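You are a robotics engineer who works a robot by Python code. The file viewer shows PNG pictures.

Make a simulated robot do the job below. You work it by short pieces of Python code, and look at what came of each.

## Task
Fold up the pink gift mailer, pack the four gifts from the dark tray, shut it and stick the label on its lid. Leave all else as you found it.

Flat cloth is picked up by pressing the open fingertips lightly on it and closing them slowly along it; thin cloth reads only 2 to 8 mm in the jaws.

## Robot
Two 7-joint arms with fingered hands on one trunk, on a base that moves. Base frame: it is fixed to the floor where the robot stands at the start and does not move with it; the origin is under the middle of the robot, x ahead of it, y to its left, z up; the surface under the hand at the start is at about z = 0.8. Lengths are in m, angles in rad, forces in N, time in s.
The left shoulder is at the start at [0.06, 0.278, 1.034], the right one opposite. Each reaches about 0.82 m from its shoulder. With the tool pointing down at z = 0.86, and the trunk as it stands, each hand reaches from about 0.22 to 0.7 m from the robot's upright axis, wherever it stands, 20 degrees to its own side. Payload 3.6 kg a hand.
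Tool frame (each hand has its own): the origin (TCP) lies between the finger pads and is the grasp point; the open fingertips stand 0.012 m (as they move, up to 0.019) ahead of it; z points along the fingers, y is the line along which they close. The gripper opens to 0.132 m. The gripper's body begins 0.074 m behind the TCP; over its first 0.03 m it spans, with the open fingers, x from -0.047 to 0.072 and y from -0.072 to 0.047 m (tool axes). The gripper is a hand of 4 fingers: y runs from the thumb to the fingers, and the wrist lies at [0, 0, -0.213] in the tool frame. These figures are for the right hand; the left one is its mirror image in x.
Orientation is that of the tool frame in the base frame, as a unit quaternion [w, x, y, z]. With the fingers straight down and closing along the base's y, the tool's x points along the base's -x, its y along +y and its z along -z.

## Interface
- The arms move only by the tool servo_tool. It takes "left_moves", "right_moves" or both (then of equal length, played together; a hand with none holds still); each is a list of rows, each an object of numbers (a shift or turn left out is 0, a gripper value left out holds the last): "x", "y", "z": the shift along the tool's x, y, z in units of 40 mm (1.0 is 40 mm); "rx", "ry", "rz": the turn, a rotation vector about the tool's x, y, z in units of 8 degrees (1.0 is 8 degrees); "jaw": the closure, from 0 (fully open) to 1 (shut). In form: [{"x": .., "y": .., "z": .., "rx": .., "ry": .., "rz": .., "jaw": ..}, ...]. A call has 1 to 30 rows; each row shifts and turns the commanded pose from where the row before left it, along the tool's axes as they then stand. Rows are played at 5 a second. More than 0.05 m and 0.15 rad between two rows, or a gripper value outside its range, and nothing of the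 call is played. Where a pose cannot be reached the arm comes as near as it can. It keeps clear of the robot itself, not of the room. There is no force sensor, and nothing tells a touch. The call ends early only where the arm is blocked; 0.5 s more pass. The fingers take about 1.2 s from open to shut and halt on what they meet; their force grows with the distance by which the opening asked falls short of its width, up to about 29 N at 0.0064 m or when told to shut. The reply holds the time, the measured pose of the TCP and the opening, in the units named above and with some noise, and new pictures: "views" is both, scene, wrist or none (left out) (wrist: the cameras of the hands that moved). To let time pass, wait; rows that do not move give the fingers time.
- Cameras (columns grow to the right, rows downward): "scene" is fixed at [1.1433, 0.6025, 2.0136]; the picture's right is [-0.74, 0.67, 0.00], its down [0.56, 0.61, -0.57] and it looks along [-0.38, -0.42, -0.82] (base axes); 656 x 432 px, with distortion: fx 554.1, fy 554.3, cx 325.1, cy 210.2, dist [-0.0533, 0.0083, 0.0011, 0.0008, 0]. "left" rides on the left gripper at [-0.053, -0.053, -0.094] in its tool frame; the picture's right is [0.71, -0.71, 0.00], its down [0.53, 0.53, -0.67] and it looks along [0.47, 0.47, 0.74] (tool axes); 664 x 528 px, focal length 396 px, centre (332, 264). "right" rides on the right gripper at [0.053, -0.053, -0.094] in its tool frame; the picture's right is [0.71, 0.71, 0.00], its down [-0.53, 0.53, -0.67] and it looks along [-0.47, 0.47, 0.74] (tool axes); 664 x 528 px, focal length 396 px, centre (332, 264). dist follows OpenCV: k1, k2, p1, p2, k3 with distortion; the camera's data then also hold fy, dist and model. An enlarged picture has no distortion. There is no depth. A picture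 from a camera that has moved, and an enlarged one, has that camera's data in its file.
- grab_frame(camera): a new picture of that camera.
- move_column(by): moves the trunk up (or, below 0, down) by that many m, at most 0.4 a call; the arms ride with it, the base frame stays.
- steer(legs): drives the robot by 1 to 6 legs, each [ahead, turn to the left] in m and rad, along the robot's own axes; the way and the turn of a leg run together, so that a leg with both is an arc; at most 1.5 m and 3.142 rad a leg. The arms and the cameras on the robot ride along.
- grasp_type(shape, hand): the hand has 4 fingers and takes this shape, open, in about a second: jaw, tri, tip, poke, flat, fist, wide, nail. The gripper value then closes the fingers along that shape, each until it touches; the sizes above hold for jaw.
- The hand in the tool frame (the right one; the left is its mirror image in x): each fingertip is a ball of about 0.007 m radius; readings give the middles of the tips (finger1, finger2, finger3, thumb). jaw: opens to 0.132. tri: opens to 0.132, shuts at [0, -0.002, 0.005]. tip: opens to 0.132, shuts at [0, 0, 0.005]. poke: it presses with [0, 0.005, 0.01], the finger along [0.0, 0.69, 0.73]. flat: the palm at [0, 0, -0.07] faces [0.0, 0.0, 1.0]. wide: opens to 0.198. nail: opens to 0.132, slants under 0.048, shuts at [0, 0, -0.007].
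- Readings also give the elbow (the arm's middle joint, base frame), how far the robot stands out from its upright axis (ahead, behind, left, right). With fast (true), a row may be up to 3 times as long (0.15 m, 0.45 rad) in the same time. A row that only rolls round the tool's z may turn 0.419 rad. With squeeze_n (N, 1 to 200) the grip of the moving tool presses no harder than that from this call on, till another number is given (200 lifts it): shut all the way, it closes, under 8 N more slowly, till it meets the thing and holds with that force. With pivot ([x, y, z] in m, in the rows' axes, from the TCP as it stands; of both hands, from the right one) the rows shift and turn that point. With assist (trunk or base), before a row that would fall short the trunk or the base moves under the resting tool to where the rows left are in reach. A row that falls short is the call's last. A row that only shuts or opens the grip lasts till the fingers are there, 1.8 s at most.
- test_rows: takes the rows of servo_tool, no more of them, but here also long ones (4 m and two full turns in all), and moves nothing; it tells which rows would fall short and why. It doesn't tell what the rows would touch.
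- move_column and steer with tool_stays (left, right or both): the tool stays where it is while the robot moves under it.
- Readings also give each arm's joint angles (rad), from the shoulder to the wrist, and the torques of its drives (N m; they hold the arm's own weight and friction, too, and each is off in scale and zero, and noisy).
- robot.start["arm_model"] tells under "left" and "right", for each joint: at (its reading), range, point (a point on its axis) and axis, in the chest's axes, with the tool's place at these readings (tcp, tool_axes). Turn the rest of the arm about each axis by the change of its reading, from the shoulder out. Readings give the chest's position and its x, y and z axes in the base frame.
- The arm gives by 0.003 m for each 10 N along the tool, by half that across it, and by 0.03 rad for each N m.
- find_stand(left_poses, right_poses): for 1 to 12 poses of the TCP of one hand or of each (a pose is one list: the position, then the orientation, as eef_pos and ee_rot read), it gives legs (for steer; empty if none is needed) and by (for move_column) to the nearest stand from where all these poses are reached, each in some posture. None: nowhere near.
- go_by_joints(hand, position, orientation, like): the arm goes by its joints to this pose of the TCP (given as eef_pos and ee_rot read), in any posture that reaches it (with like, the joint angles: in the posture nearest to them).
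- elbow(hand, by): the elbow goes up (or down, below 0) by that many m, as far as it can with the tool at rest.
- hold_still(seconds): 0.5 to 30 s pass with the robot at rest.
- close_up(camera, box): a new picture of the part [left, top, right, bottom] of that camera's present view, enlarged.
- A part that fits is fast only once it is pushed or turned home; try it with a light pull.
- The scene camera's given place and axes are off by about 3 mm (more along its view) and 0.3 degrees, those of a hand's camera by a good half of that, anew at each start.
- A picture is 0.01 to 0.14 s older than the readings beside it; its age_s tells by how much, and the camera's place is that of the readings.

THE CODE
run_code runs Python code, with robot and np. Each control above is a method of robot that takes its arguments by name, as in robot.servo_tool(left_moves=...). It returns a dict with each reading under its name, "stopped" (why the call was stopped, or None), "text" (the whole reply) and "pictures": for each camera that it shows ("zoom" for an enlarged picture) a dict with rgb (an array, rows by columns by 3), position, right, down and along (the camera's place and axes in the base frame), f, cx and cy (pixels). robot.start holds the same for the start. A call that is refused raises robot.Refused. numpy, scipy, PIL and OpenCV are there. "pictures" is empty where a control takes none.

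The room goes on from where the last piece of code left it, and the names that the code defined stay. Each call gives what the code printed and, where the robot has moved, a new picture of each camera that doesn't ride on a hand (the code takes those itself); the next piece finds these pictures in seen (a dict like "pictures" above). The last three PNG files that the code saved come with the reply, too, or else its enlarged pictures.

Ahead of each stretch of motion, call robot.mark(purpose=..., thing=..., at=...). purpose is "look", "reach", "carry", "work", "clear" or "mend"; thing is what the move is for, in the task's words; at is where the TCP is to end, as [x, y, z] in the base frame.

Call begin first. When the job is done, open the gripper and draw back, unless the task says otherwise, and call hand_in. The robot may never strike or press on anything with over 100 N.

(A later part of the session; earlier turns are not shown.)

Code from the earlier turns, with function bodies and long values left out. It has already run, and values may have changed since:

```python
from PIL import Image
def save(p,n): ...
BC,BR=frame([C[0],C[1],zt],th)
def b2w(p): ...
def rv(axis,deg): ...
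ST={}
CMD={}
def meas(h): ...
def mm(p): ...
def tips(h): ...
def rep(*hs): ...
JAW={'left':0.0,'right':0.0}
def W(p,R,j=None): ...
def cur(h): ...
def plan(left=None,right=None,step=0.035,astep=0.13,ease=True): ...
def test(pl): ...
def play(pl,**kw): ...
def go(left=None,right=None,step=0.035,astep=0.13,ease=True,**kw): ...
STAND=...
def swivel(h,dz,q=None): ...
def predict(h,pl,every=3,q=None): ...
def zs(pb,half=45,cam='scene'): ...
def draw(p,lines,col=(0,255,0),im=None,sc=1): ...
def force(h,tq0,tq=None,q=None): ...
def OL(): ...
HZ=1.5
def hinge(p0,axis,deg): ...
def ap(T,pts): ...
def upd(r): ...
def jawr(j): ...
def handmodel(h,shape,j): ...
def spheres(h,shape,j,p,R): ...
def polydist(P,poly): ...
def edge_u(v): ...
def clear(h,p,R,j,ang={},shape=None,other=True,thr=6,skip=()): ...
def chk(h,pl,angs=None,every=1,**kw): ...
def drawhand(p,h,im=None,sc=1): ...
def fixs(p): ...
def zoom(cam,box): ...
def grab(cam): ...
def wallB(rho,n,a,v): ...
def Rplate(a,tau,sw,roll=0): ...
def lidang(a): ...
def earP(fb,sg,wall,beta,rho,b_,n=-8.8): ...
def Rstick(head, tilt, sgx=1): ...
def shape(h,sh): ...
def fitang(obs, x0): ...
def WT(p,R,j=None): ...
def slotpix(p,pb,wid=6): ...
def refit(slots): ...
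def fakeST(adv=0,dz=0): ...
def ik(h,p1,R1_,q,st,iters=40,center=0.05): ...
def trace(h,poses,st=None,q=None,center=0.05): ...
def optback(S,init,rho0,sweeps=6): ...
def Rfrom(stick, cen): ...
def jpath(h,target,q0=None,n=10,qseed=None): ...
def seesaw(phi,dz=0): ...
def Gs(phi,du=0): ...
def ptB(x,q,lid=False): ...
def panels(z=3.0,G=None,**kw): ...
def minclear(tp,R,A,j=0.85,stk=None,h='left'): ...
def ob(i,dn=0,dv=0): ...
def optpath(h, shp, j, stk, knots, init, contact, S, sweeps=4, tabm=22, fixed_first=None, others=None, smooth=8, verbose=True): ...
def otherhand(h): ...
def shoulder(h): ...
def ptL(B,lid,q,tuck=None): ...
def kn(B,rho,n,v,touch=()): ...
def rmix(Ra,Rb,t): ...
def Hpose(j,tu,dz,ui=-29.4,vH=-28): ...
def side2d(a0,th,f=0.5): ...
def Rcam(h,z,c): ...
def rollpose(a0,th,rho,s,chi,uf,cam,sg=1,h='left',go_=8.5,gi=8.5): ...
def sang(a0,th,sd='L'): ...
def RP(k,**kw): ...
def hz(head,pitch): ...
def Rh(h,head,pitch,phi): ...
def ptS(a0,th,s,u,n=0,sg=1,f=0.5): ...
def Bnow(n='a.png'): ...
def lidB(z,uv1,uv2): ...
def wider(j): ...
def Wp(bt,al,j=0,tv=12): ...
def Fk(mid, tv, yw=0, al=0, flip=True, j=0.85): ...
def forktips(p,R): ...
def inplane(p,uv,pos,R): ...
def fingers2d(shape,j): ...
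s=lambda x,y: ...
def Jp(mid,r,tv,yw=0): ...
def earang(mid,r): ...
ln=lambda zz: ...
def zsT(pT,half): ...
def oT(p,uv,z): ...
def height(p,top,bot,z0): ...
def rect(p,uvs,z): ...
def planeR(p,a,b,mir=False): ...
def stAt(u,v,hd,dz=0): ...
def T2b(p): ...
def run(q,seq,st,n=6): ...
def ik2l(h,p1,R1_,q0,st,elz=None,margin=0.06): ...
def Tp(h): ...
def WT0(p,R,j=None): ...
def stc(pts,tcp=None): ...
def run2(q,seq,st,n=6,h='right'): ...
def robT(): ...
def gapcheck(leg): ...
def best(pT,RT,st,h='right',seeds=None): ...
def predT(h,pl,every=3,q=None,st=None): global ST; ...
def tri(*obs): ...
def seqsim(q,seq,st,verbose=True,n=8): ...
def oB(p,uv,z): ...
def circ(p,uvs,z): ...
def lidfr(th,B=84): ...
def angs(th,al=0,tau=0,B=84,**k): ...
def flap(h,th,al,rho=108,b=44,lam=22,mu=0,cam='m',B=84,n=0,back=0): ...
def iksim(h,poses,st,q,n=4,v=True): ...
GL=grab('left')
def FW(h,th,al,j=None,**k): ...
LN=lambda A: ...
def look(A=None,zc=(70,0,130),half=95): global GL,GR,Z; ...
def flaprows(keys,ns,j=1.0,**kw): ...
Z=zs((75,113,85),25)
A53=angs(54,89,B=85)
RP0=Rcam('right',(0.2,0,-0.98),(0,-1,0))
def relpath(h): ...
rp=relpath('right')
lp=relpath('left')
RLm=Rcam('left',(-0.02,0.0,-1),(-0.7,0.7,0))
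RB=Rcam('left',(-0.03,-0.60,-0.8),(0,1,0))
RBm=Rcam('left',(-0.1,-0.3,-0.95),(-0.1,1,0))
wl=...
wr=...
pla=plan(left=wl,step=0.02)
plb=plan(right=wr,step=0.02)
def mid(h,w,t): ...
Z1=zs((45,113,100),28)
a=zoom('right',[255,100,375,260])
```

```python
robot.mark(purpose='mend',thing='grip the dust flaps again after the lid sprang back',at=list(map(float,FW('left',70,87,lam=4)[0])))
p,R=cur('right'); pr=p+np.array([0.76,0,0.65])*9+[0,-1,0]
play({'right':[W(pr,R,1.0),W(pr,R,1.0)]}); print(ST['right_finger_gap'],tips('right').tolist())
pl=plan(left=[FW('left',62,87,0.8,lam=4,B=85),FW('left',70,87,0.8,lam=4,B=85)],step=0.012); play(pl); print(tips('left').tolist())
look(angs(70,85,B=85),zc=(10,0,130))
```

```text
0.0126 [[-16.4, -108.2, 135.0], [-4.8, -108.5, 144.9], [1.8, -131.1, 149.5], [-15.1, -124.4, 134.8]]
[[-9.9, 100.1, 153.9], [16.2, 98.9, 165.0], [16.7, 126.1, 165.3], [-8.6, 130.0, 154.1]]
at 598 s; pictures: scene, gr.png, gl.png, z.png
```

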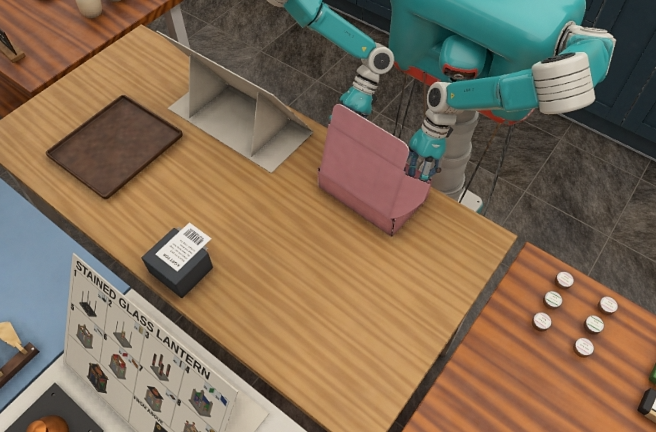

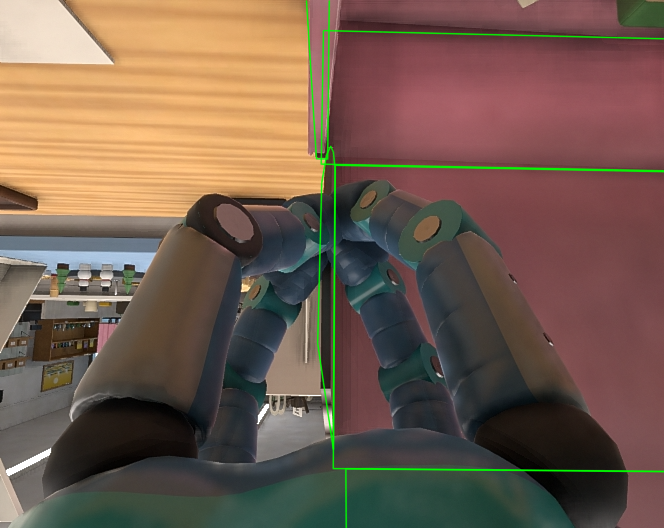

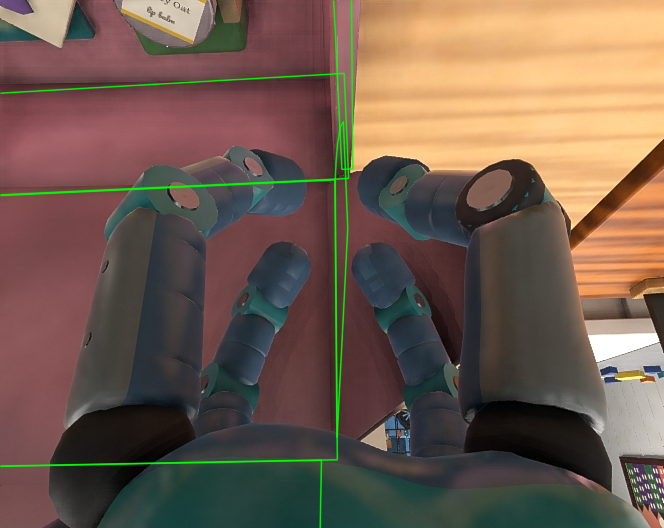

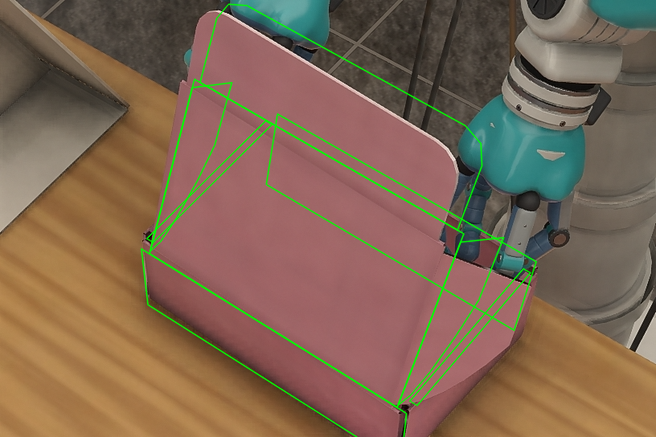

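```python
Z=zs((30,30,130),75); save(Z,'z.png')
Z1=zs((40,130,130),35); save(Z1,'z1.png')
a=zoom('right',[230,130,430,330]); save(a,'gr.png'); print(ST['right_fingertips'])
```

```text
[[0.0059, -0.0002, 0.0046], [-0.0001, 0.0049, 0.005], [-0.0116, -0.0008, 0.0012], [-0.0003, -0.0036, 0.0032]]
at 598 s; pictures: z.png, z1.png, gr.png
```

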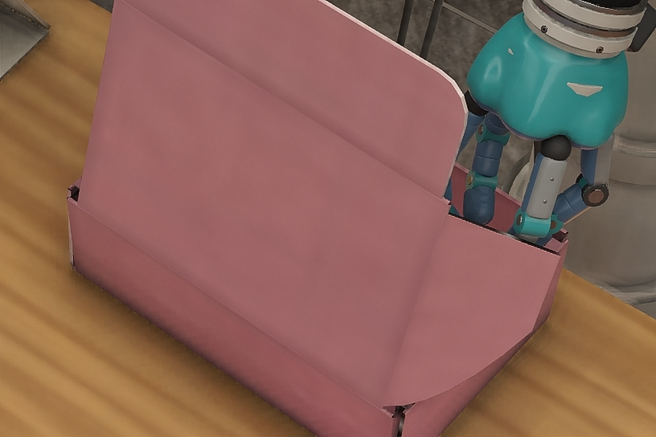

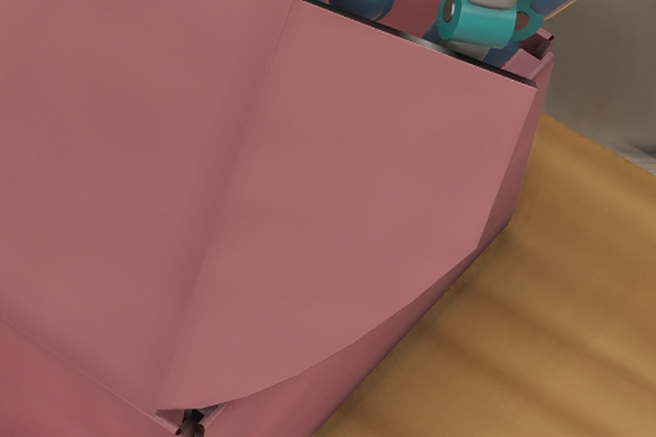

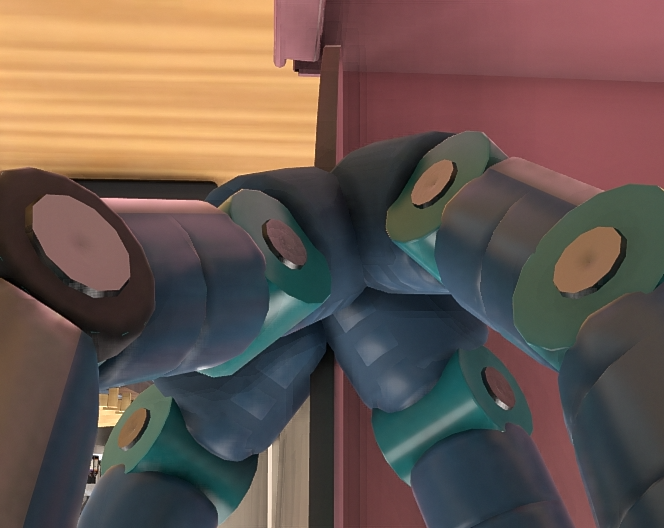

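```python
def ptD(B,th,al,sg,rho,b,z=0):
    T=hinge((79,0,HZ),(0,-1,0),B)@hinge((158,0,HZ),(0,-1,0),180-th-B)@hinge((0,113*sg,HZ),(sg,0,0),al)
    return ap(T,[(158+rho,sg*(113+b),z)])[0]
def mv(x,p): return rv([0,0,1],x[2])@np.array(p,float)+[x[0],x[1],0]
obs=[(Z,(448,203),lambda x:mv(x,ptL(x[3],180-x[4]-x[3],(312,113,0)))),
(Z,(382,407),lambda x:mv(x,ptL(x[3],180-x[4]-x[3],(158,113,0)))),
(Z,(79,200),lambda x:mv(x,ptL(x[3],180-x[4]-x[3],(158,-113,0)))),
(Z,(559,255),lambda x:mv(x,ptD(x[3],x[4],x[5],1,124,69))),
(Z1,(535,87),lambda x:mv(x,ptD(x[3],x[4],x[5],1,124,69))),
(Z1,(478,248),lambda x:mv(x,ptD(x[3],x[4],x[5],1,68,69))),
(Z,(73,268),lambda x:mv(x,(80,-124,1))),
(Z1,(511,222),lambda x:mv(x,(-80,125,1))),
(Z1,(553,55),lambda x:mv(x,(-80,125,80)))]
print(fitang(obs,[0,0,0,85,76,50]))
Zb=zs((0,0,100),105); Image.fromarray(draw(Zb,LN(dict(B=85,lid=180-77-85,dL=48,dR=85)))).save('z.png')
```

```text
(array([-4.2,  0. , -2.8, 85.1, 77.4, 44.2]), array([-0.9,  3.2, -1.7,  0.3, -0.3,  1.2,  1.7,  1.2,  3. ,  0.8, -0.9,
       -2.2,  1. , -3.7, -2. , -0. , -0.4,  0.1]))
at 598 s; pictures: z.png
```

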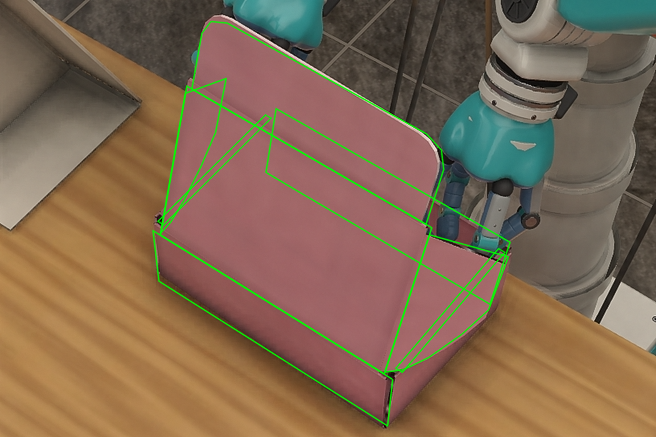

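```python
def shiftbox(du,dv,dy):
    global BC,BR,STAND
    Sw=b2w(STAND/1000); BC=BC+BR@np.array([du,dv,0])/1000; BR=BR@rv([0,0,1],dy); STAND=mm(Sw)
shiftbox(-4.2,0,-2.8)
A77=dict(B=85,lid=180-77.4-85,dL=44,dR=46,tuck=0)
print(cur('left')[0],cur('right')[0])
def pre(h,al): return FW(h,77.4,al,0.62,rho=158,b=56,lam=12,B=85)
wl=[FW('left',74,86,0.75,rho=156,b=56,lam=6,B=85),pre('left',44)]
p,R=cur('right')
wr=[W(p+[-2,2,0],R,0.8),FW('right',70,90,0.8,rho=125,b=64,lam=6,B=85),FW('right',76,80,0.75,rho=160,b=58,lam=8,B=85),pre('right',46)]
pl=plan(left=wl,right=wr,step=0.02)
chk('left',pl,A77,thr=6); chk('right',pl,A77,thr=6); predict('right',pl,3); predict('left',pl,4); test(pl)
```

```text
[ -0.8 115.7 167.3] [  -3.  -116.7  144.2]
0 [ -2. 116. 174.] {'dL:f2m': 4.0}
0 [  -4. -116.  144.] elbow [ -42. -325.  486.] q [ 1.78  0.69 -2.03  2.44  0.6  -1.38  1.56] err 0 stand 212
3 [ -18. -113.  178.] elbow [ -64. -343.  536.] q [ 1.92  0.8  -1.92  2.41  1.05 -1.16  1.37] err 0 stand 247
6 [ -10. -124.  226.] elbow [ -99. -375.  577.] q [ 2.06  0.95 -1.91  2.37  1.34 -1.04  0.91] err 0 stand 268
9 [   2. -141.  229.] elbow [-116. -406.  575.] q [ 2.06  1.07 -1.96  2.38  1.31 -0.93  0.47] err 0 stand 249
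12 [  10. -153.  230.] elbow [-129. -424.  574.] q [ 2.06  1.14 -2.    2.36  1.34 -0.86  0.14] err 0 stand 235
12 [  10. -153.  230.] elbow [-129. -424.  574.] q [ 2.06  1.14 -2.    2.36  1.34 -0.86  0.14] err 0 stand 235
0 [ -2. 116. 174.] elbow [-70. 333. 557.] q [ 2.03  0.62 -1.96  2.21  1.23 -1.01  1.28] err 0 stand 422
4 [-10. 121. 220.] elbow [-93. 358. 590.] q [ 2.13  0.74 -1.92  2.26  1.39 -0.97  1.03] err 0 stand 448
8 [  2. 140. 226.] elbow [-106.  393.  593.] q [ 2.13  0.85 -1.98  2.28  1.36 -0.87  0.58] err 0 stand 475
12 [ 12. 154. 230.] elbow [-118.  417.  593.] q [ 2.13  0.94 -2.02  2.27  1.39 -0.79  0.18] err 0 stand 495
12 [ 12. 154. 230.] elbow [-118.  417.  593.] q [ 2.13  0.94 -2.02  2.27  1.39 -0.79  0.18] err 0 stand 495
left 13 rows: every row is in reach
right 13 rows: every row is in reach
at 598 s; pictures: scene
```

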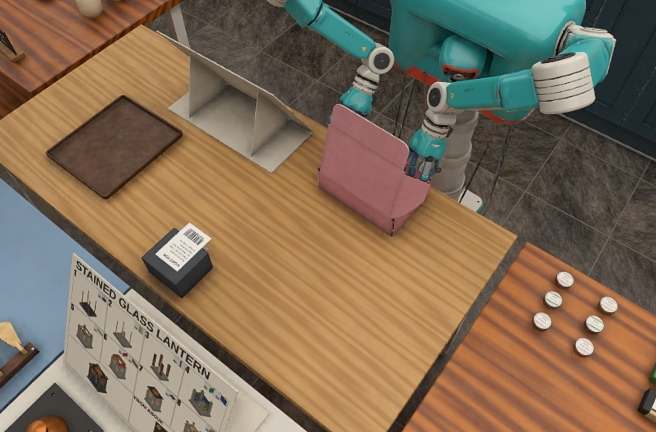

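```python
wr=[FW('right',66,80,0.78,rho=97,b=62,lam=8,B=85),FW('right',75,62,0.7,rho=125,b=64,lam=10,B=85),pre('right',46)]
pl=plan(left=wl,right=wr,step=0.02); print(cur('right')[0],mm(wr[0][0])); predict('right',pl,3); test(pl)
play(pl); rep('right','left'); look(A77,zc=(10,0,130),half=105)
```

```text
[  -3.  -116.7  144.2] [ -12.  -123.9  148.2]
0 [  -5. -118.  145.] elbow [ -45. -330.  493.] q [ 1.79  0.71 -2.03  2.44  0.64 -1.34  1.52] err 0 stand 216
3 [  -9. -130.  161.] elbow [ -68. -352.  537.] q [ 1.93  0.83 -2.06  2.43  0.85 -1.08  1.19] err 0 stand 234
6 [  -2. -144.  194.] elbow [-103. -376.  582.] q [ 2.1   0.96 -2.14  2.4   1.09 -0.84  0.72] err 0 stand 234
9 [   9. -152.  226.] elbow [-133. -392.  609.] q [ 2.23  1.04 -2.22  2.36  1.31 -0.7   0.26] err 0 stand 235
10 [  10. -153.  230.] elbow [-137. -394.  611.] q [ 2.25  1.05 -2.22  2.35  1.34 -0.69  0.2 ] err 0 stand 235
left 11 rows: every row is in reach
right 11 rows: every row is in reach
t 600.2 stopped None
right [   8.9 -151.8  231.6] z [ 0.36  0.14 -0.92] y [-0.03  0.99  0.14] gap 0.0509  err [-1.4  0.8  1.4] rot 0.3 elbow [-137. -396.  613.]
   q [2.257, 1.056, -2.222, 2.358, 1.361, -0.691, 0.182] tq [8.28, 0.67, 5.28, -1.56, -0.11, 0.16, -0.01]
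   tips [[-18.5, -150.8, 216.1], [9.9, -119.6, 232.3], [39.9, -151.9, 238.1], [12.1, -181.4, 222.4]]
left [ 12.6 154.6 229.7] z [ 0.35 -0.15 -0.92] y [-0.06 -0.99  0.14] gap 0.0506  err [ 0.9  0.6 -0.8] rot 0.4 elbow [-120.  421.  591.]
   q [2.128, 0.944, -2.011, 2.272, 1.395, -0.794, 0.171] tq [10.09, 3.08, 4.56, -1.69, 0.06, 0.07, -0.06]
   tips [[-15.8, 153.7, 213.5], [12.3, 122.5, 227.8], [44.6, 153.1, 235.7], [15.5, 186.0, 220.4]]
at 600 s; pictures: scene, gr.png, gl.png, z.png
```

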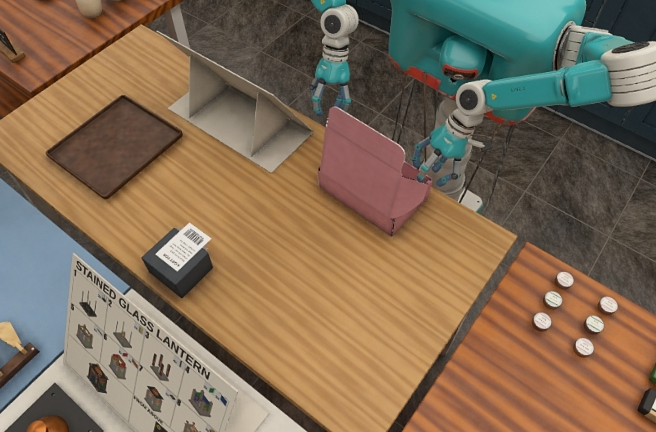

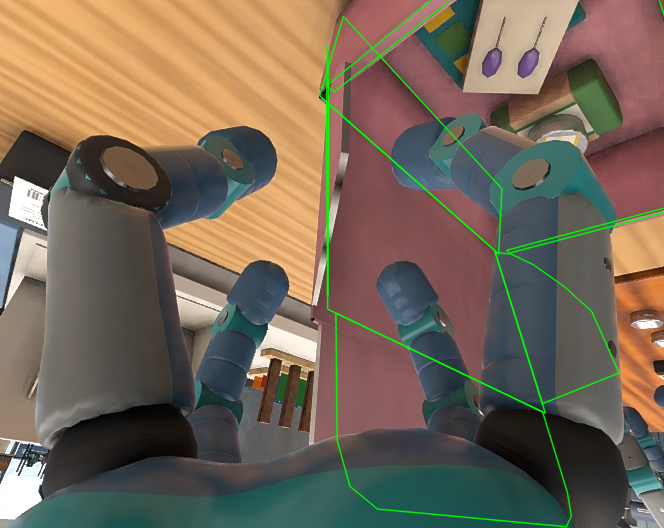

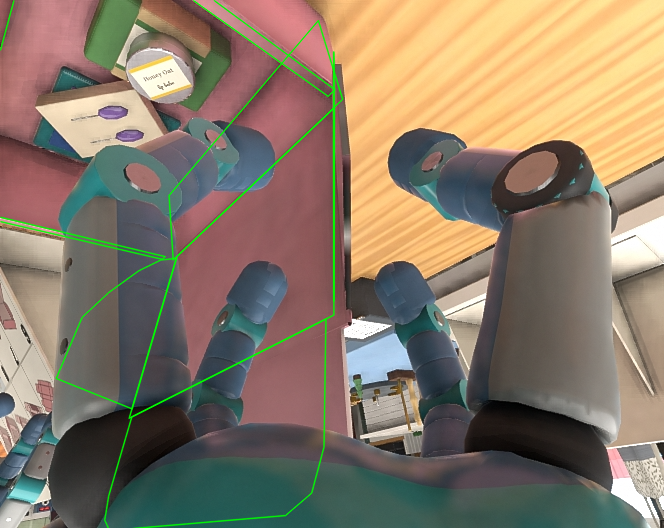

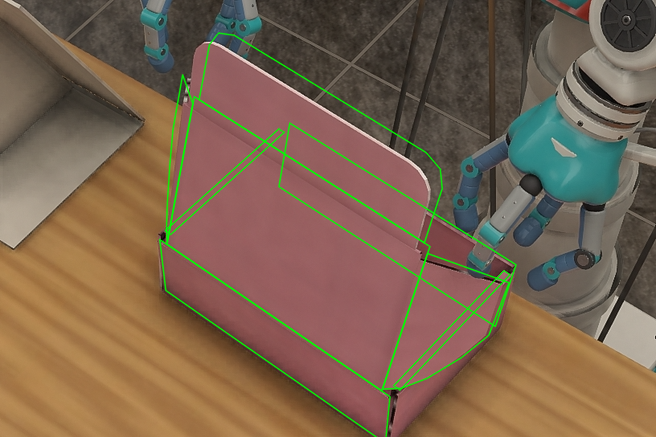

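```python
obs=[(Z,(418,252),lambda x:mv(x,ptL(x[3],180-x[4]-x[3],(312,113,0)))),
(Z,(381,391),lambda x:mv(x,ptL(x[3],180-x[4]-x[3],(158,113,0)))),
(Z,(166,241),lambda x:mv(x,ptL(x[3],180-x[4]-x[3],(158,-113,0)))),
(Z,(498,283),lambda x:mv(x,ptD(x[3],x[4],x[5],1,124,69))),
(GR,(346,63),lambda x:mv(x,ptD(x[3],x[4],x[6],-1,68,69,1.5))),
(GR,(346,152),lambda x:mv(x,ptD(x[3],x[4],x[6],-1,124,69,1.5))),
(GR,(314,320),lambda x:mv(x,ptL(x[3],180-x[4]-x[3],(312,-113,1.5)))),
(GL,(339,65),lambda x:mv(x,ptD(x[3],x[4],x[5],1,68,69,1.5))),
(GL,(349,322),lambda x:mv(x,ptL(x[3],180-x[4]-x[3],(312,113,1.5)))),
(Z,(163,290),lambda x:mv(x,(80,-124,1))),
(Z,(515,272),lambda x:mv(x,(-80,125,80)))]
x,res=fitang(obs,[0,0,0,85,80,44,58]); print(x,res)
```

```text
[ 0.   0.1 -0.2 85.9 82.  45.3 56.1] [ 1.   3.1 -0.2 -0.6  0.3  2.2  5.4  1.3  2.9 -2.8 -1.8 -0.4 -3.7 -4.7
 -1.1 -0.8  2.6 -1.1 -0.9 -1.  -1.2  1. ]
at 600 s; pictures: none, as the robot has not moved
```

```python
AL={'left':45,'right':56}
def both(f): return {h:f(h) for h in('left','right')}
dn=both(lambda h:[FW(h,82,AL[h],0.68,rho=130,b=52,lam=10,B=86),FW(h,82,AL[h],0.74,rho=106,b=48,lam=8,B=86)])
def foldrows(h):
    out=[]
    for t in np.linspace(0,1,8)[1:]: out.append(FW(h,82-2*t,AL[h]+(99-AL[h])*t,1.0,b=48,lam=8-4*t,B=86))
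    for t in np.linspace(0,1,9)[1:]: out.append(FW(h,80-33*t,99-3*t,1.0,b=48,lam=4,B=86))
    return out
fr=both(foldrows); pl=plan(**dn,step=0.016)
for h in('left','right'):
    for dz in (0,-0.08): print(h,dz); predict(h,{h:pl[h]+fr[h]},40,q=swivel(h,dz))
```

```text
left 0
0 [ 15. 153. 226.] elbow [-114.  415.  589.] q [ 2.12  0.93 -2.01  2.24  1.42 -0.79  0.15] err 0 stand 490
20 [-26. 108. 129.] elbow [-55. 226. 505.] q [ 1.98  0.24 -2.14  2.33  0.71 -1.42  2.09] err 0 stand 437
left -0.08
0 [ 15. 153. 226.] elbow [-96. 458. 509.] q [ 1.76  1.   -1.6   2.25  1.36 -1.12  0.07] err 0 stand 490
20 [-26. 108. 129.] elbow [-34. 307. 421.] q [ 1.64  0.42 -1.91  2.34  0.59 -1.69  1.75] err 0 stand 437
right 0
0 [  13. -150.  226.] elbow [-131. -389.  610.] q [ 2.23  1.03 -2.22  2.33  1.37 -0.69  0.22] err 0 stand 231
20 [ -26. -108.  129.] elbow [ -40. -216.  501.] q [ 1.93  0.35 -2.23  2.45  0.6  -1.48  2.12] err 0 stand 238
right -0.08
0 [  13. -150.  226.] elbow [-115. -442.  530.] q [ 1.84  1.16 -1.74  2.34  1.34 -1.03  0.12] err 0 stand 231
20 [ -26. -108.  129.] elbow [ -28. -298.  427.] q [ 1.62  0.55 -1.99  2.46  0.51 -1.69  1.78] err 0 stand 185
at 600 s; pictures: none, as the robot has not moved
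```

```python
upd(robot.elbow(hand='right',by=-0.06)); upd(robot.elbow(hand='left',by=-0.04))
play(pl); play({h:[(*CMD[h],1.0)] for h in('left','right')},squeeze_n=22)
print(ST['right_finger_gap'],ST['left_finger_gap'],ST['right_fingertips'],ST['left_fingertips'])
assert max(ST['right_finger_gap'],ST['left_finger_gap'])<0.007
robot.mark(purpose='work',thing="fold the dust flaps in and swing the mailer's lid forward",at=list(map(float,fr['right'][-1][0])))
play({h:fr[h][:7] for h in fr}); rep('right','left'); look(angs(80,99,B=86),zc=(10,0,130),half=105)
```

```text
0.0042 0.0054 [[0.0074, -0.0003, 0.0051], [-0.0006, 0.0067, 0.0044], [-0.0077, 0.0005, 0.0047], [0.0001, -0.0074, 0.004]] [[-0.0079, -0.0005, 0.0038], [0.0001, 0.0073, 0.0046], [0.0086, -0.0004, 0.005], [-0.0001, -0.0073, 0.0038]]
t 608.2 stopped None
right [  16.7 -105.3  181.8] z [ 0.24 -0.01 -0.97] y [0.78 0.59 0.19] gap 0.0041  err [-1.5  0.1  0.5] rot 0.3 elbow [ -66. -358.  530.]
   q [1.88, 0.836, -1.831, 2.143, 1.449, -1.077, 1.084] tq [9.91, 2.19, 6.75, -0.03, -0.1, 0.45, 0.06]
   tips [[13.5, -99.6, 175.7], [23.3, -101.9, 178.9], [22.6, -111.3, 178.5], [11.8, -109.7, 176.5]]
left [ 21.8 103.1 181. ] z [ 0.24  0.01 -0.97] y [ 0.79 -0.59  0.19] gap 0.0054  err [ 3.6 -2.3 -0.3] rot 0.2 elbow [-57. 358. 520.]
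   q [1.871, 0.668, -1.766, 2.011, 1.487, -1.114, 1.094] tq [10.34, 2.76, 6.83, -1.02, 0.2, 0.67, -0.06]
   tips [[17.9, 97.0, 176.0], [28.8, 98.9, 177.9], [27.6, 110.4, 177.4], [17.0, 107.3, 175.9]]
at 608 s; pictures: scene, gr.png, gl.png, z.png
```

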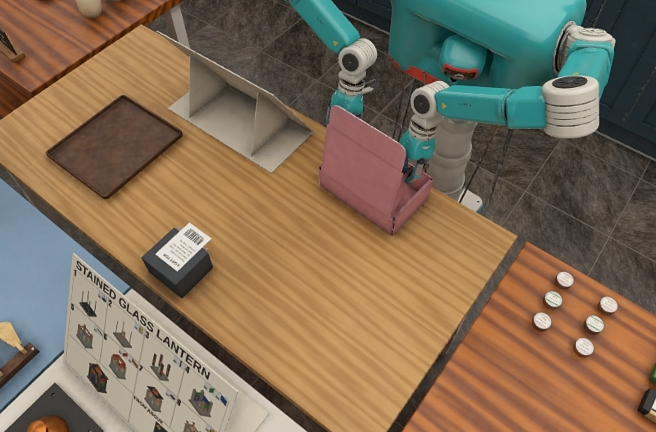

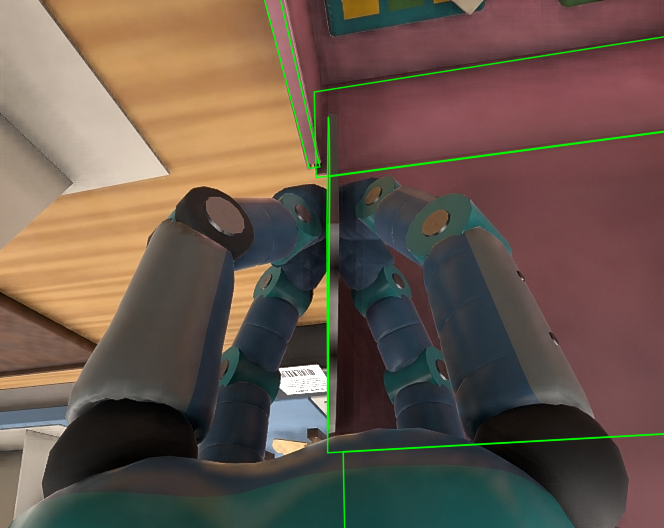

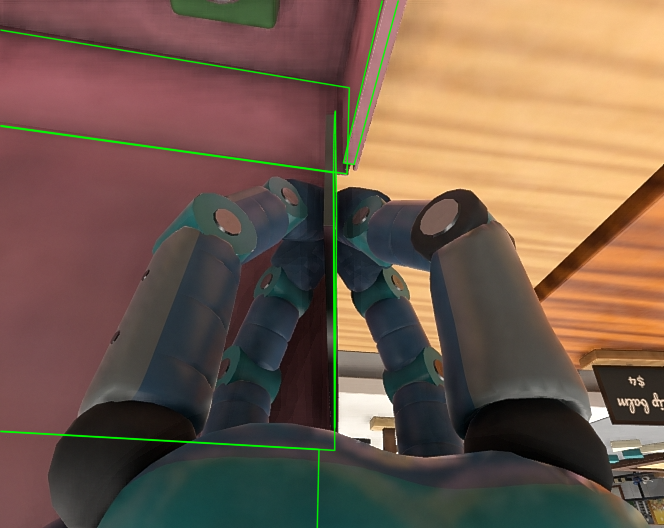

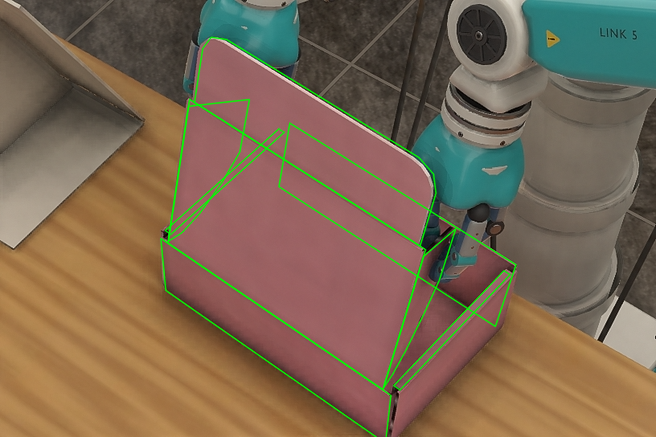

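```python
def swrows(h):
    out=[FW(h,80-30*t,99-2*t,1.0,b=48,lam=4,B=86) for t in np.linspace(0,1,9)[1:]]
    return out+[FW(h,50,93,1.0,b=48,lam=4,B=86),FW(h,50,88,1.0,b=48,lam=4,B=86)]
sw=both(swrows)
A50=angs(50,87,B=86)
def relpath(h):
    sg=1 if h=='left' else -1
    p0,R0=flap(h,50,88,rho=106,b=48,lam=4,cam='b',B=86)
    R1=rv([0,1,0],17)@R0; p1=np.array([-70,p0[1],113.])
    R15=rv([0,1,0],25)@R0; p15=np.array([-80,sg*135,114.])
    R2=rv([0,1,0],33)@R0; p2=np.array([-78,sg*174,122.])
    return (p0,R0),(p1,R1),(p15,R15),(p2,R2)
rp=relpath('right'); lp=relpath('left')
def tuckpt(th,tau,s,n=0,v=0,B=86):
    H,r,nn=lidfr(th,B); a=np.radians(180-th+tau); d=np.array([np.cos(a),0,np.sin(a)]); o=np.array([np.sin(a),0,-np.cos(a)])
    return H+155*r+s*d+n*o+[0,v,0]
print(tuckpt(50,0,72),tuckpt(50,0,58,10))
RP0=Rcam('right',(0.0,0.1,-1),(0,-1,0))
wr=[W(*rp[0],0.8)]+[W(*x,0.8) for x in rp[1:]]+[W((-62,-178,200),rmix(rp[3][1],RP0,0.3),0.9),W((-52,-160,285),rmix(rp[3][1],RP0,0.7),1.0),W((-45,-60,292),RP0,1.0),W((-40,15,275),RP0,1.0)]
C0=dict(CMD); CMD['right']=sw['right'][-1][:2]; CMD['left']=sw['left'][-1][:2]
plb=plan(right=wr,step=0.022); chk('right',{'right':plb['right'][1:]},A50,thr=7); CMD.update(C0)
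predict('right',{'right':sw['right']+plb['right']},3); test({'right':sw['right']+plb['right'][:15]})
```

```text
[-61.40202597   0.         254.19964856] [-44.74255501   0.         249.90290245]
0 [ -29. -115.  132.] {'dR:f3d': 6.6, 'dR:f0T': 6.9, 'dR:f2T': 4.6, 'dR:f3T': 4.1, 'dR:f2d': 7.0, 'dR:f1T': 6.4}
1 [ -49. -115.  123.] {'dR:f2d': 5.9, 'dR:f2T': 3.5}
3 [ -78. -131.  114.] {'dR:f1m': 7.0}
0 [  12. -106.  177.] elbow [ -63. -351.  528.] q [ 1.88  0.82 -1.85  2.19  1.33 -1.08  1.19] err 0 stand 224
3 [  -6. -106.  161.] elbow [ -52. -333.  514.] q [ 1.85  0.75 -1.91  2.36  0.97 -1.21  1.53] err 0 stand 230
6 [ -20. -107.  142.] elbow [ -36. -301.  479.] q [ 1.77  0.61 -1.99  2.44  0.68 -1.46  1.78] err 0 stand 213
9 [ -24. -115.  134.] elbow [ -33. -286.  475.] q [ 1.78  0.55 -2.09  2.47  0.57 -1.52  1.74] err 0 stand 210
12 [ -49. -115.  123.] elbow [ -35. -296.  479.] q [ 1.78  0.59 -2.05  2.49  0.68 -1.4   1.69] err 0 stand 213
15 [ -79. -152.  117.] elbow [ -59. -359.  509.] q [ 1.83  0.82 -2.08  2.5   0.96 -1.04  1.39] err 0 stand 226
18 [ -70. -176.  162.] elbow [-104. -396.  568.] q [ 2.04  1.01 -2.17  2.49  1.27 -0.83  0.83] err 0 stand 235
21 [ -60. -174.  220.] elbow [-145. -413.  606.] q [ 2.23  1.12 -2.17  2.44  1.65 -0.8   0.13] err 0 stand 252
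24 [ -54. -163.  273.] elbow [-164. -425.  615.] q [ 2.28  1.18 -2.05  2.35  1.95 -0.93 -0.46] err 0 stand 280
27 [ -49. -112.  288.] elbow [-137. -385.  620.] q [ 2.24  1.03 -1.92  2.22  2.08 -0.98 -0.75] err 0 stand 301
30 [-44. -48. 289.] elbow [-106. -329.  614.] q [ 2.2   0.83 -1.81  2.07  2.14 -1.02 -0.93] err 0 stand 325
33 [-40.   8. 277.] elbow [ -89. -273.  607.] q [ 2.19  0.65 -1.79  1.93  2.15 -0.99 -0.88] err 0 stand 339
34 [-40.  15. 275.] elbow [ -87. -266.  606.] q [ 2.19  0.62 -1.79  1.91  2.15 -0.99 -0.88] err 0 stand 341
right 25 rows: every row is in reach
at 608 s; pictures: scene
```

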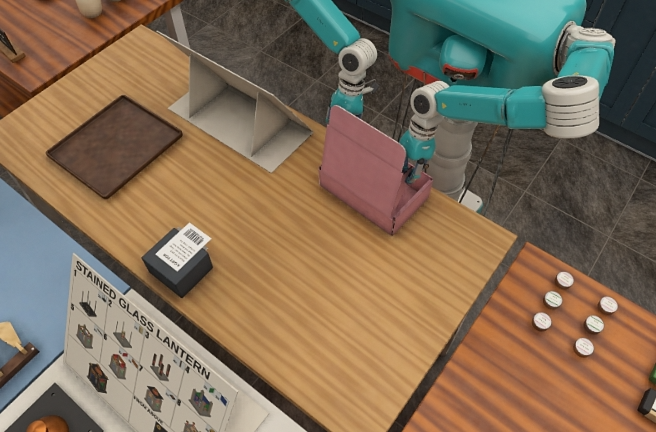

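```python
play(sw); 
play({'right':[W(*rp[0],0.8),W(*rp[0],0.8)]})
rep('right','left'); look(A50,zc=(10,0,130),half=105)
```

```text
t 613.1 stopped None
right [ -24.4 -113.6  135.1] z [ 0.7   0.   -0.72] y [0.49 0.73 0.48] gap 0.027  err [-0.5  1.1  0.8] rot 0.1 elbow [ -33. -287.  475.]
   q [1.77, 0.553, -2.084, 2.477, 0.567, -1.532, 1.737] tq [8.62, 3.23, 4.21, 1.46, -0.3, -0.51, 0.02]
   tips [[-30.8, -101.1, 121.0], [-11.1, -99.9, 141.2], [-10.5, -126.9, 141.0], [-31.2, -127.6, 122.0]]
left [-23.4 115.1 133.3] z [ 0.7  -0.01 -0.72] y [ 0.48 -0.73  0.48] gap 0.0055  err [ 0.5  0.4 -1. ] rot 0.6 elbow [-43. 282. 486.]
   q [1.848, 0.391, -2.039, 2.358, 0.677, -1.47, 1.765] tq [8.93, 3.97, 3.51, 0.73, -0.01, 0.14, -0.03]
   tips [[-24.3, 110.7, 127.1], [-16.6, 109.7, 133.6], [-15.5, 121.2, 133.9], [-24.3, 120.3, 127.0]]
at 613 s; pictures: scene, gr.png, gl.png, z.png
```

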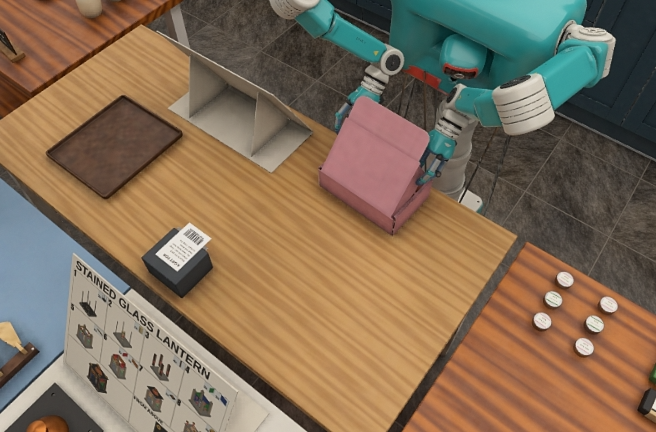

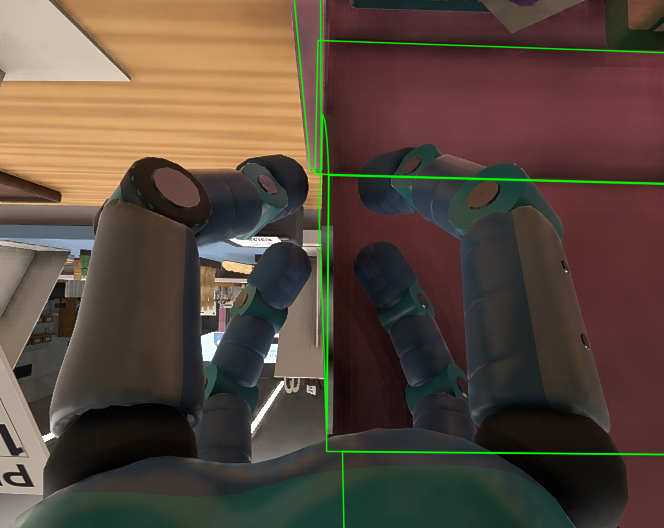

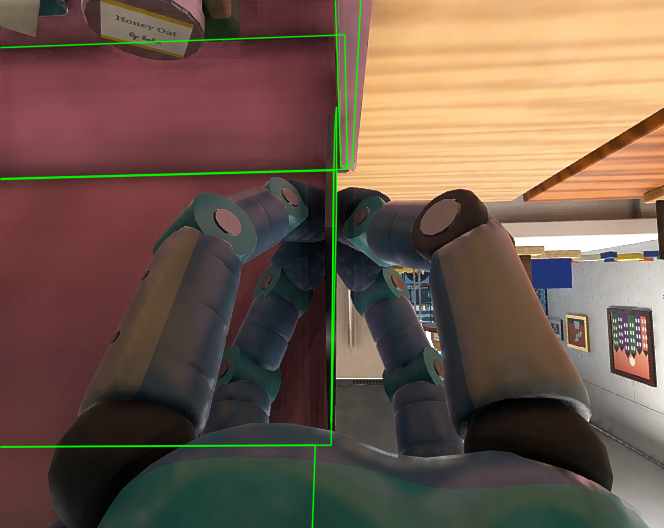

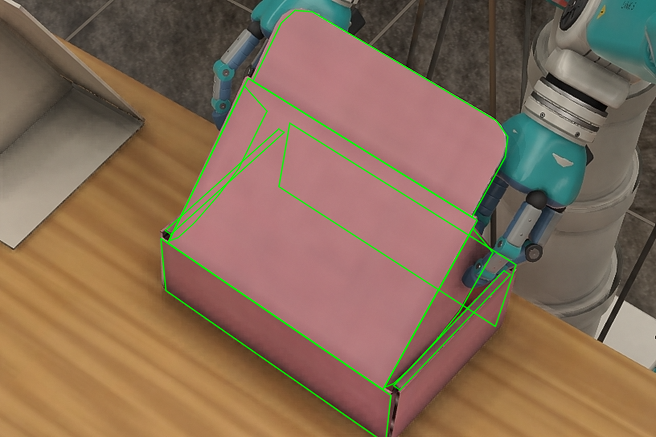

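```python
def push(th,tau,sC,pitch,v=15,B=86,gap=0):
    a=np.radians(pitch); z=np.array([np.cos(a),0,-np.sin(a)]); R=Rcam('right',z,(0,-1,0)); e=np.array([np.sin(a),0,np.cos(a)])
    t=np.radians(180-th+tau); o=np.array([np.sin(t),0,-np.cos(t)])
    C=tuckpt(th,tau,sC,1.5+7.3+5.5*abs(e@o)+gap,v,B); return C-5*z,R
for pit in (90,96,100):
    p,R=push(50,0,58,pit); print(pit,p.round(),clear('right',p,R,1.0,A50,thr=5))
P0=push(50,0,58,97); P0g=push(50,0,58,97,gap=14)
def relpath(h):
    sg=1 if h=='left' else -1
    p0,R0=flap(h,50,88,rho=106,b=48,lam=4,cam='b',B=86)
    return (p0,R0),(np.array([-70,p0[1],114.]),rv([0,1,0],18)@R0),(np.array([-80,sg*135,115.]),rv([0,1,0],27)@R0),(np.array([-78,sg*174,122.]),rv([0,1,0],36)@R0)
rp=relpath('right'); lp=relpath('left')
wr=[W(*x,0.8) for x in rp[1:]]+[W((-62,-178,200),rmix(rp[3][1],P0[1],0.3),0.9),W((-48,-160,282),rmix(rp[3][1],P0[1],0.7),1.0),W((-36,-60,286),P0[1],1.0),W(*P0g,1.0)]
plb=plan(right=wr,step=0.025); chk('right',plb,A50,thr=7); predict('right',plb,4); test(plb)
```

```text
90 [-42.  15. 257.] {'tuck:f1m': 2.2, 'tuck:f0T': 0.3, 'tuck:f1d': 0.8, 'tuck:f0m': 2.2, 'tuck:f0d': 0.8, 'tuck:f1T': 0.3}
96 [-42.  15. 257.] {'tuck:f1m': 3.7, 'tuck:f0T': 0.2, 'tuck:f1d': 1.2, 'tuck:f0m': 3.7, 'tuck:f0d': 1.2, 'tuck:f1T': 0.2}
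100 [-42.  15. 256.] {'tuck:f1m': 4.6, 'tuck:f0T': 0.2, 'tuck:f1d': 1.5, 'tuck:f0m': 4.6, 'tuck:f0d': 1.5, 'tuck:f1T': 0.2}
0 [ -33. -115.  130.] {'dR:f2d': 6.8, 'dR:f1T': 6.6, 'dR:f2T': 4.4, 'dR:f3T': 4.4}
1 [ -51. -115.  122.] {'dR:f2d': 5.8, 'dR:f2T': 3.4}
3 [ -78. -131.  115.] {'dR:f1m': 6.7}
0 [ -33. -115.  130.] elbow [ -33. -291.  476.] q [ 1.77  0.57 -2.07  2.48  0.61 -1.48  1.71] err 0 stand 210
4 [ -79. -152.  118.] elbow [ -61. -364.  512.] q [ 1.83  0.84 -2.08  2.47  1.03 -1.    1.33] err 0 stand 223
8 [ -65. -177.  186.] elbow [-119. -406.  583.] q [ 2.1   1.06 -2.16  2.41  1.58 -0.82  0.4 ] err 0 stand 228
12 [ -53. -166.  255.] elbow [-142. -418.  600.] q [ 2.18  1.14 -2.    2.28  1.99 -1.01 -0.4 ] err 0 stand 258
16 [ -41. -103.  284.] elbow [-108. -364.  600.] q [ 2.14  0.94 -1.83  2.07  2.17 -1.15 -0.86] err 0 stand 295
20 [-33.  -9. 272.] elbow [ -72. -273.  583.] q [ 2.1   0.62 -1.74  1.81  2.22 -1.19 -0.98] err 0 stand 319
22 [-32.  15. 266.] elbow [ -68. -250.  577.] q [ 2.09  0.55 -1.74  1.74  2.22 -1.19 -0.97] err 0 stand 322
right 23 rows: every row is in reach
at 613 s; pictures: scene
```

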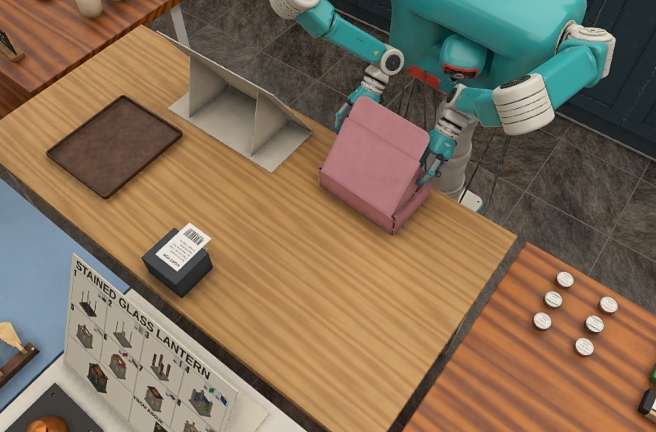

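```python
robot.mark(purpose='reach',thing="the mailer lid's tuck flap",at=list(map(float,W(*P0)[0])))
play(plb); e=mm(meas('right')[0])-cur('right')[0]; print(e,ST['right_fingertips']); tqR=np.array(ST['right_joint torques'])
p,R=push(50,7,58,96)
go(right=[W(p-0.7*e,R,1.0)],step=0.008); rep('right'); print(force('right',tqR))
look(angs(50,87,7,B=86),zc=(0,0,140),half=105)
```

```text
[-1.4  1.4  1.5] [[0.0051, -0.0003, 0.0051], [-0.0005, 0.0053, 0.0054], [-0.0058, -0.0003, 0.0052], [0.0002, -0.005, 0.0053]]
t 619.3 stopped None
right [-49.1  15.3 251.4] z [-0.1   0.   -0.99] y [-0.7   0.71  0.08] gap 0.0  err [-1.3  1.3  0. ] rot 0.1 elbow [ -66. -250.  574.]
   q [2.089, 0.548, -1.726, 1.826, 2.173, -1.141, -0.883] tq [8.43, 4.26, 5.37, -0.76, 0.46, -0.51, 0.0]
   tips [[-53.0, 11.5, 246.7], [-53.0, 19.4, 246.4], [-45.4, 19.2, 245.8], [-46.3, 11.6, 245.8]]
[-2.7 -1.9 -3.6]
at 619 s; pictures: scene, gr.png, gl.png, z.png
```

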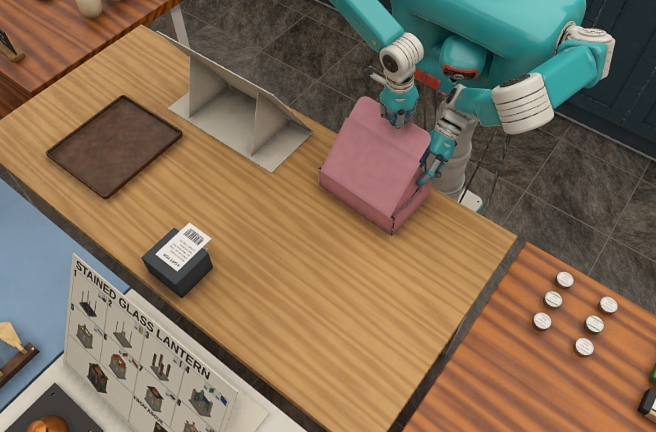

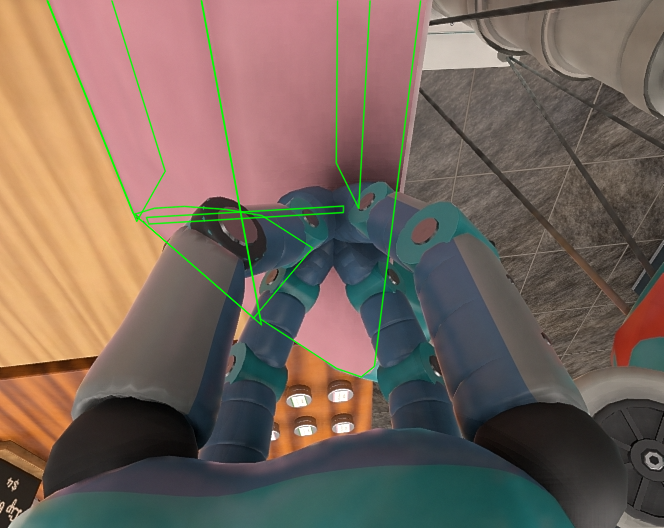

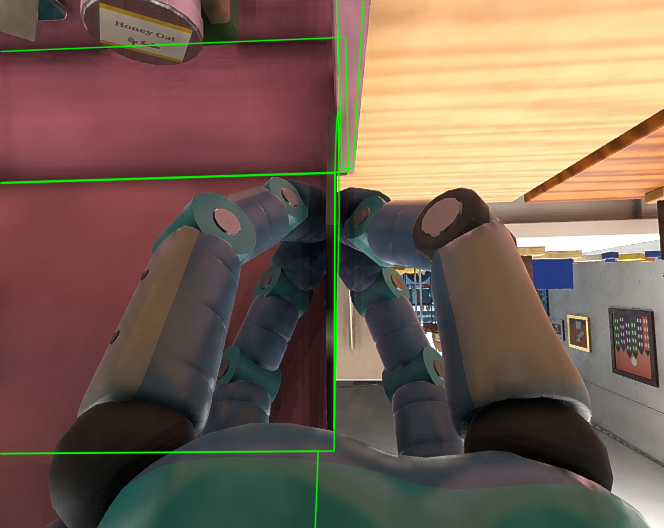

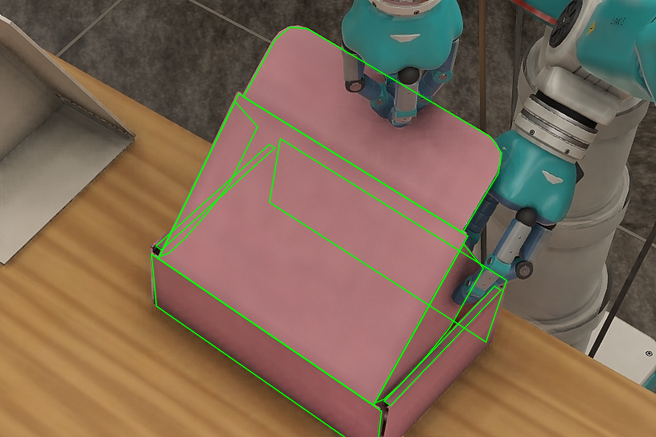

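```python
A50t=angs(51,87,9,B=86)
RB=Rcam('left',(-0.03,-0.60,-0.8),(0,1,0))
for ub in (130,134): print(ub,clear('left',(ub,-8,35),RB,0.6,A50t,other=False,thr=10))
wl=[W(*lp[0],0.8),W(*lp[0],0.8)]
wl2=[W(*x,0.8) for x in lp[1:]]+[W((40,195,110),RLm,0.7),W((146,150,72),RBm,0.6),W((143,20,42),RB,0.6),W((138,-8,36),RB,0.6)]
J0=JAW['left']; JAW['left']=0.8; pla=plan(left=wl2,step=0.028); JAW['left']=J0
chk('left',pla,A50t,thr=7); predict('left',pla,4); test(pla)
```

```text
130 {'B:f0m': 3.1, 'B:f1m': 2.5, 'B:f0p': -0.2, 'B:f1p': 2.2, 'lid:f1m': 2.3, 'lid:f0p': 7.4, 'lid:f1p': 1.8, 'table:f3T': 8.4}
134 {'B:f0m': 7.1, 'B:f1m': 6.3, 'B:f0p': 3.8, 'B:f1p': 5.4, 'lid:f1m': 6.2, 'lid:f1p': 5.1, 'table:f3T': 8.4}
0 [-33. 115. 130.] {'tuck:body': 6.4, 'dL:f2d': 6.7, 'dL:f1T': 6.7, 'dL:f2T': 4.3, 'dL:f3T': 4.9}
1 [-51. 115. 122.] {'dL:f2d': 5.7, 'dL:f2T': 3.3}
0 [-33. 115. 130.] elbow [-43. 285. 488.] q [ 1.86  0.41 -2.02  2.36  0.73 -1.41  1.74] err 0 stand 444
4 [-79. 153. 118.] elbow [-57. 363. 513.] q [ 1.87  0.67 -2.    2.38  1.14 -0.99  1.34] err 0 stand 465
8 [-17. 185. 116.] elbow [-71. 396. 526.] q [ 1.9   0.79 -2.1   2.11  1.57 -0.79  0.35] err 0 stand 464
12 [ 58. 187. 104.] elbow [-60. 400. 484.] q [ 1.75  0.77 -2.    1.74  1.85 -0.88 -0.57] err 0 stand 459
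16 [129. 157.  78.] elbow [-47. 389. 408.] q [ 1.51  0.66 -1.76  1.29  2.04 -0.97 -1.42] err 0 stand 472
20 [144.  71.  54.] elbow [-44. 352. 350.] q [ 1.37  0.49 -1.61  1.08  2.11 -0.87 -1.73] err 0 stand 436
24 [138.  -8.  36.] elbow [-48. 306. 316.] q [ 1.3   0.32 -1.54  0.94  2.13 -0.78 -1.82] err 0 stand 384
24 [138.  -8.  36.] elbow [-48. 306. 316.] q [ 1.3   0.32 -1.54  0.94  2.13 -0.78 -1.82] err 0 stand 384
left 25 rows: every row is in reach
at 619 s; pictures: scene
```

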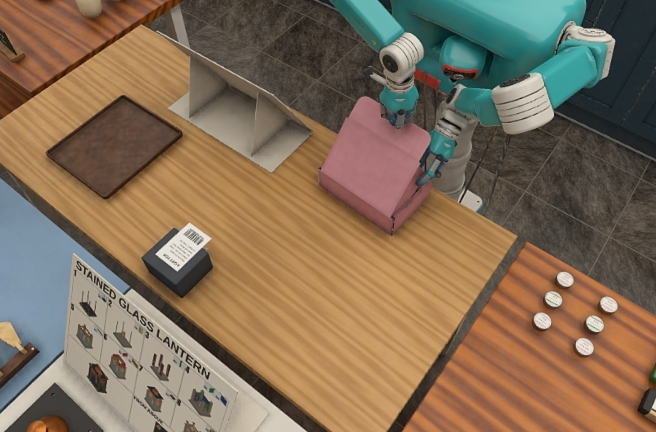

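```python
robot.mark(purpose='reach',thing="the mailer's back wall, to steady the box",at=list(map(float,wl2[-1][0])))
play({'left':wl}); print(ST['left_finger_gap'])
G=grab('left'); Image.fromarray(draw(G,LN(A50t))).save('g0.png')
Z=zs((0,0,140),105); Image.fromarray(draw(Z,LN(A50t))).save('z.png')
```

```text
0.0257
at 621 s; pictures: scene, g0.png, z.png
```

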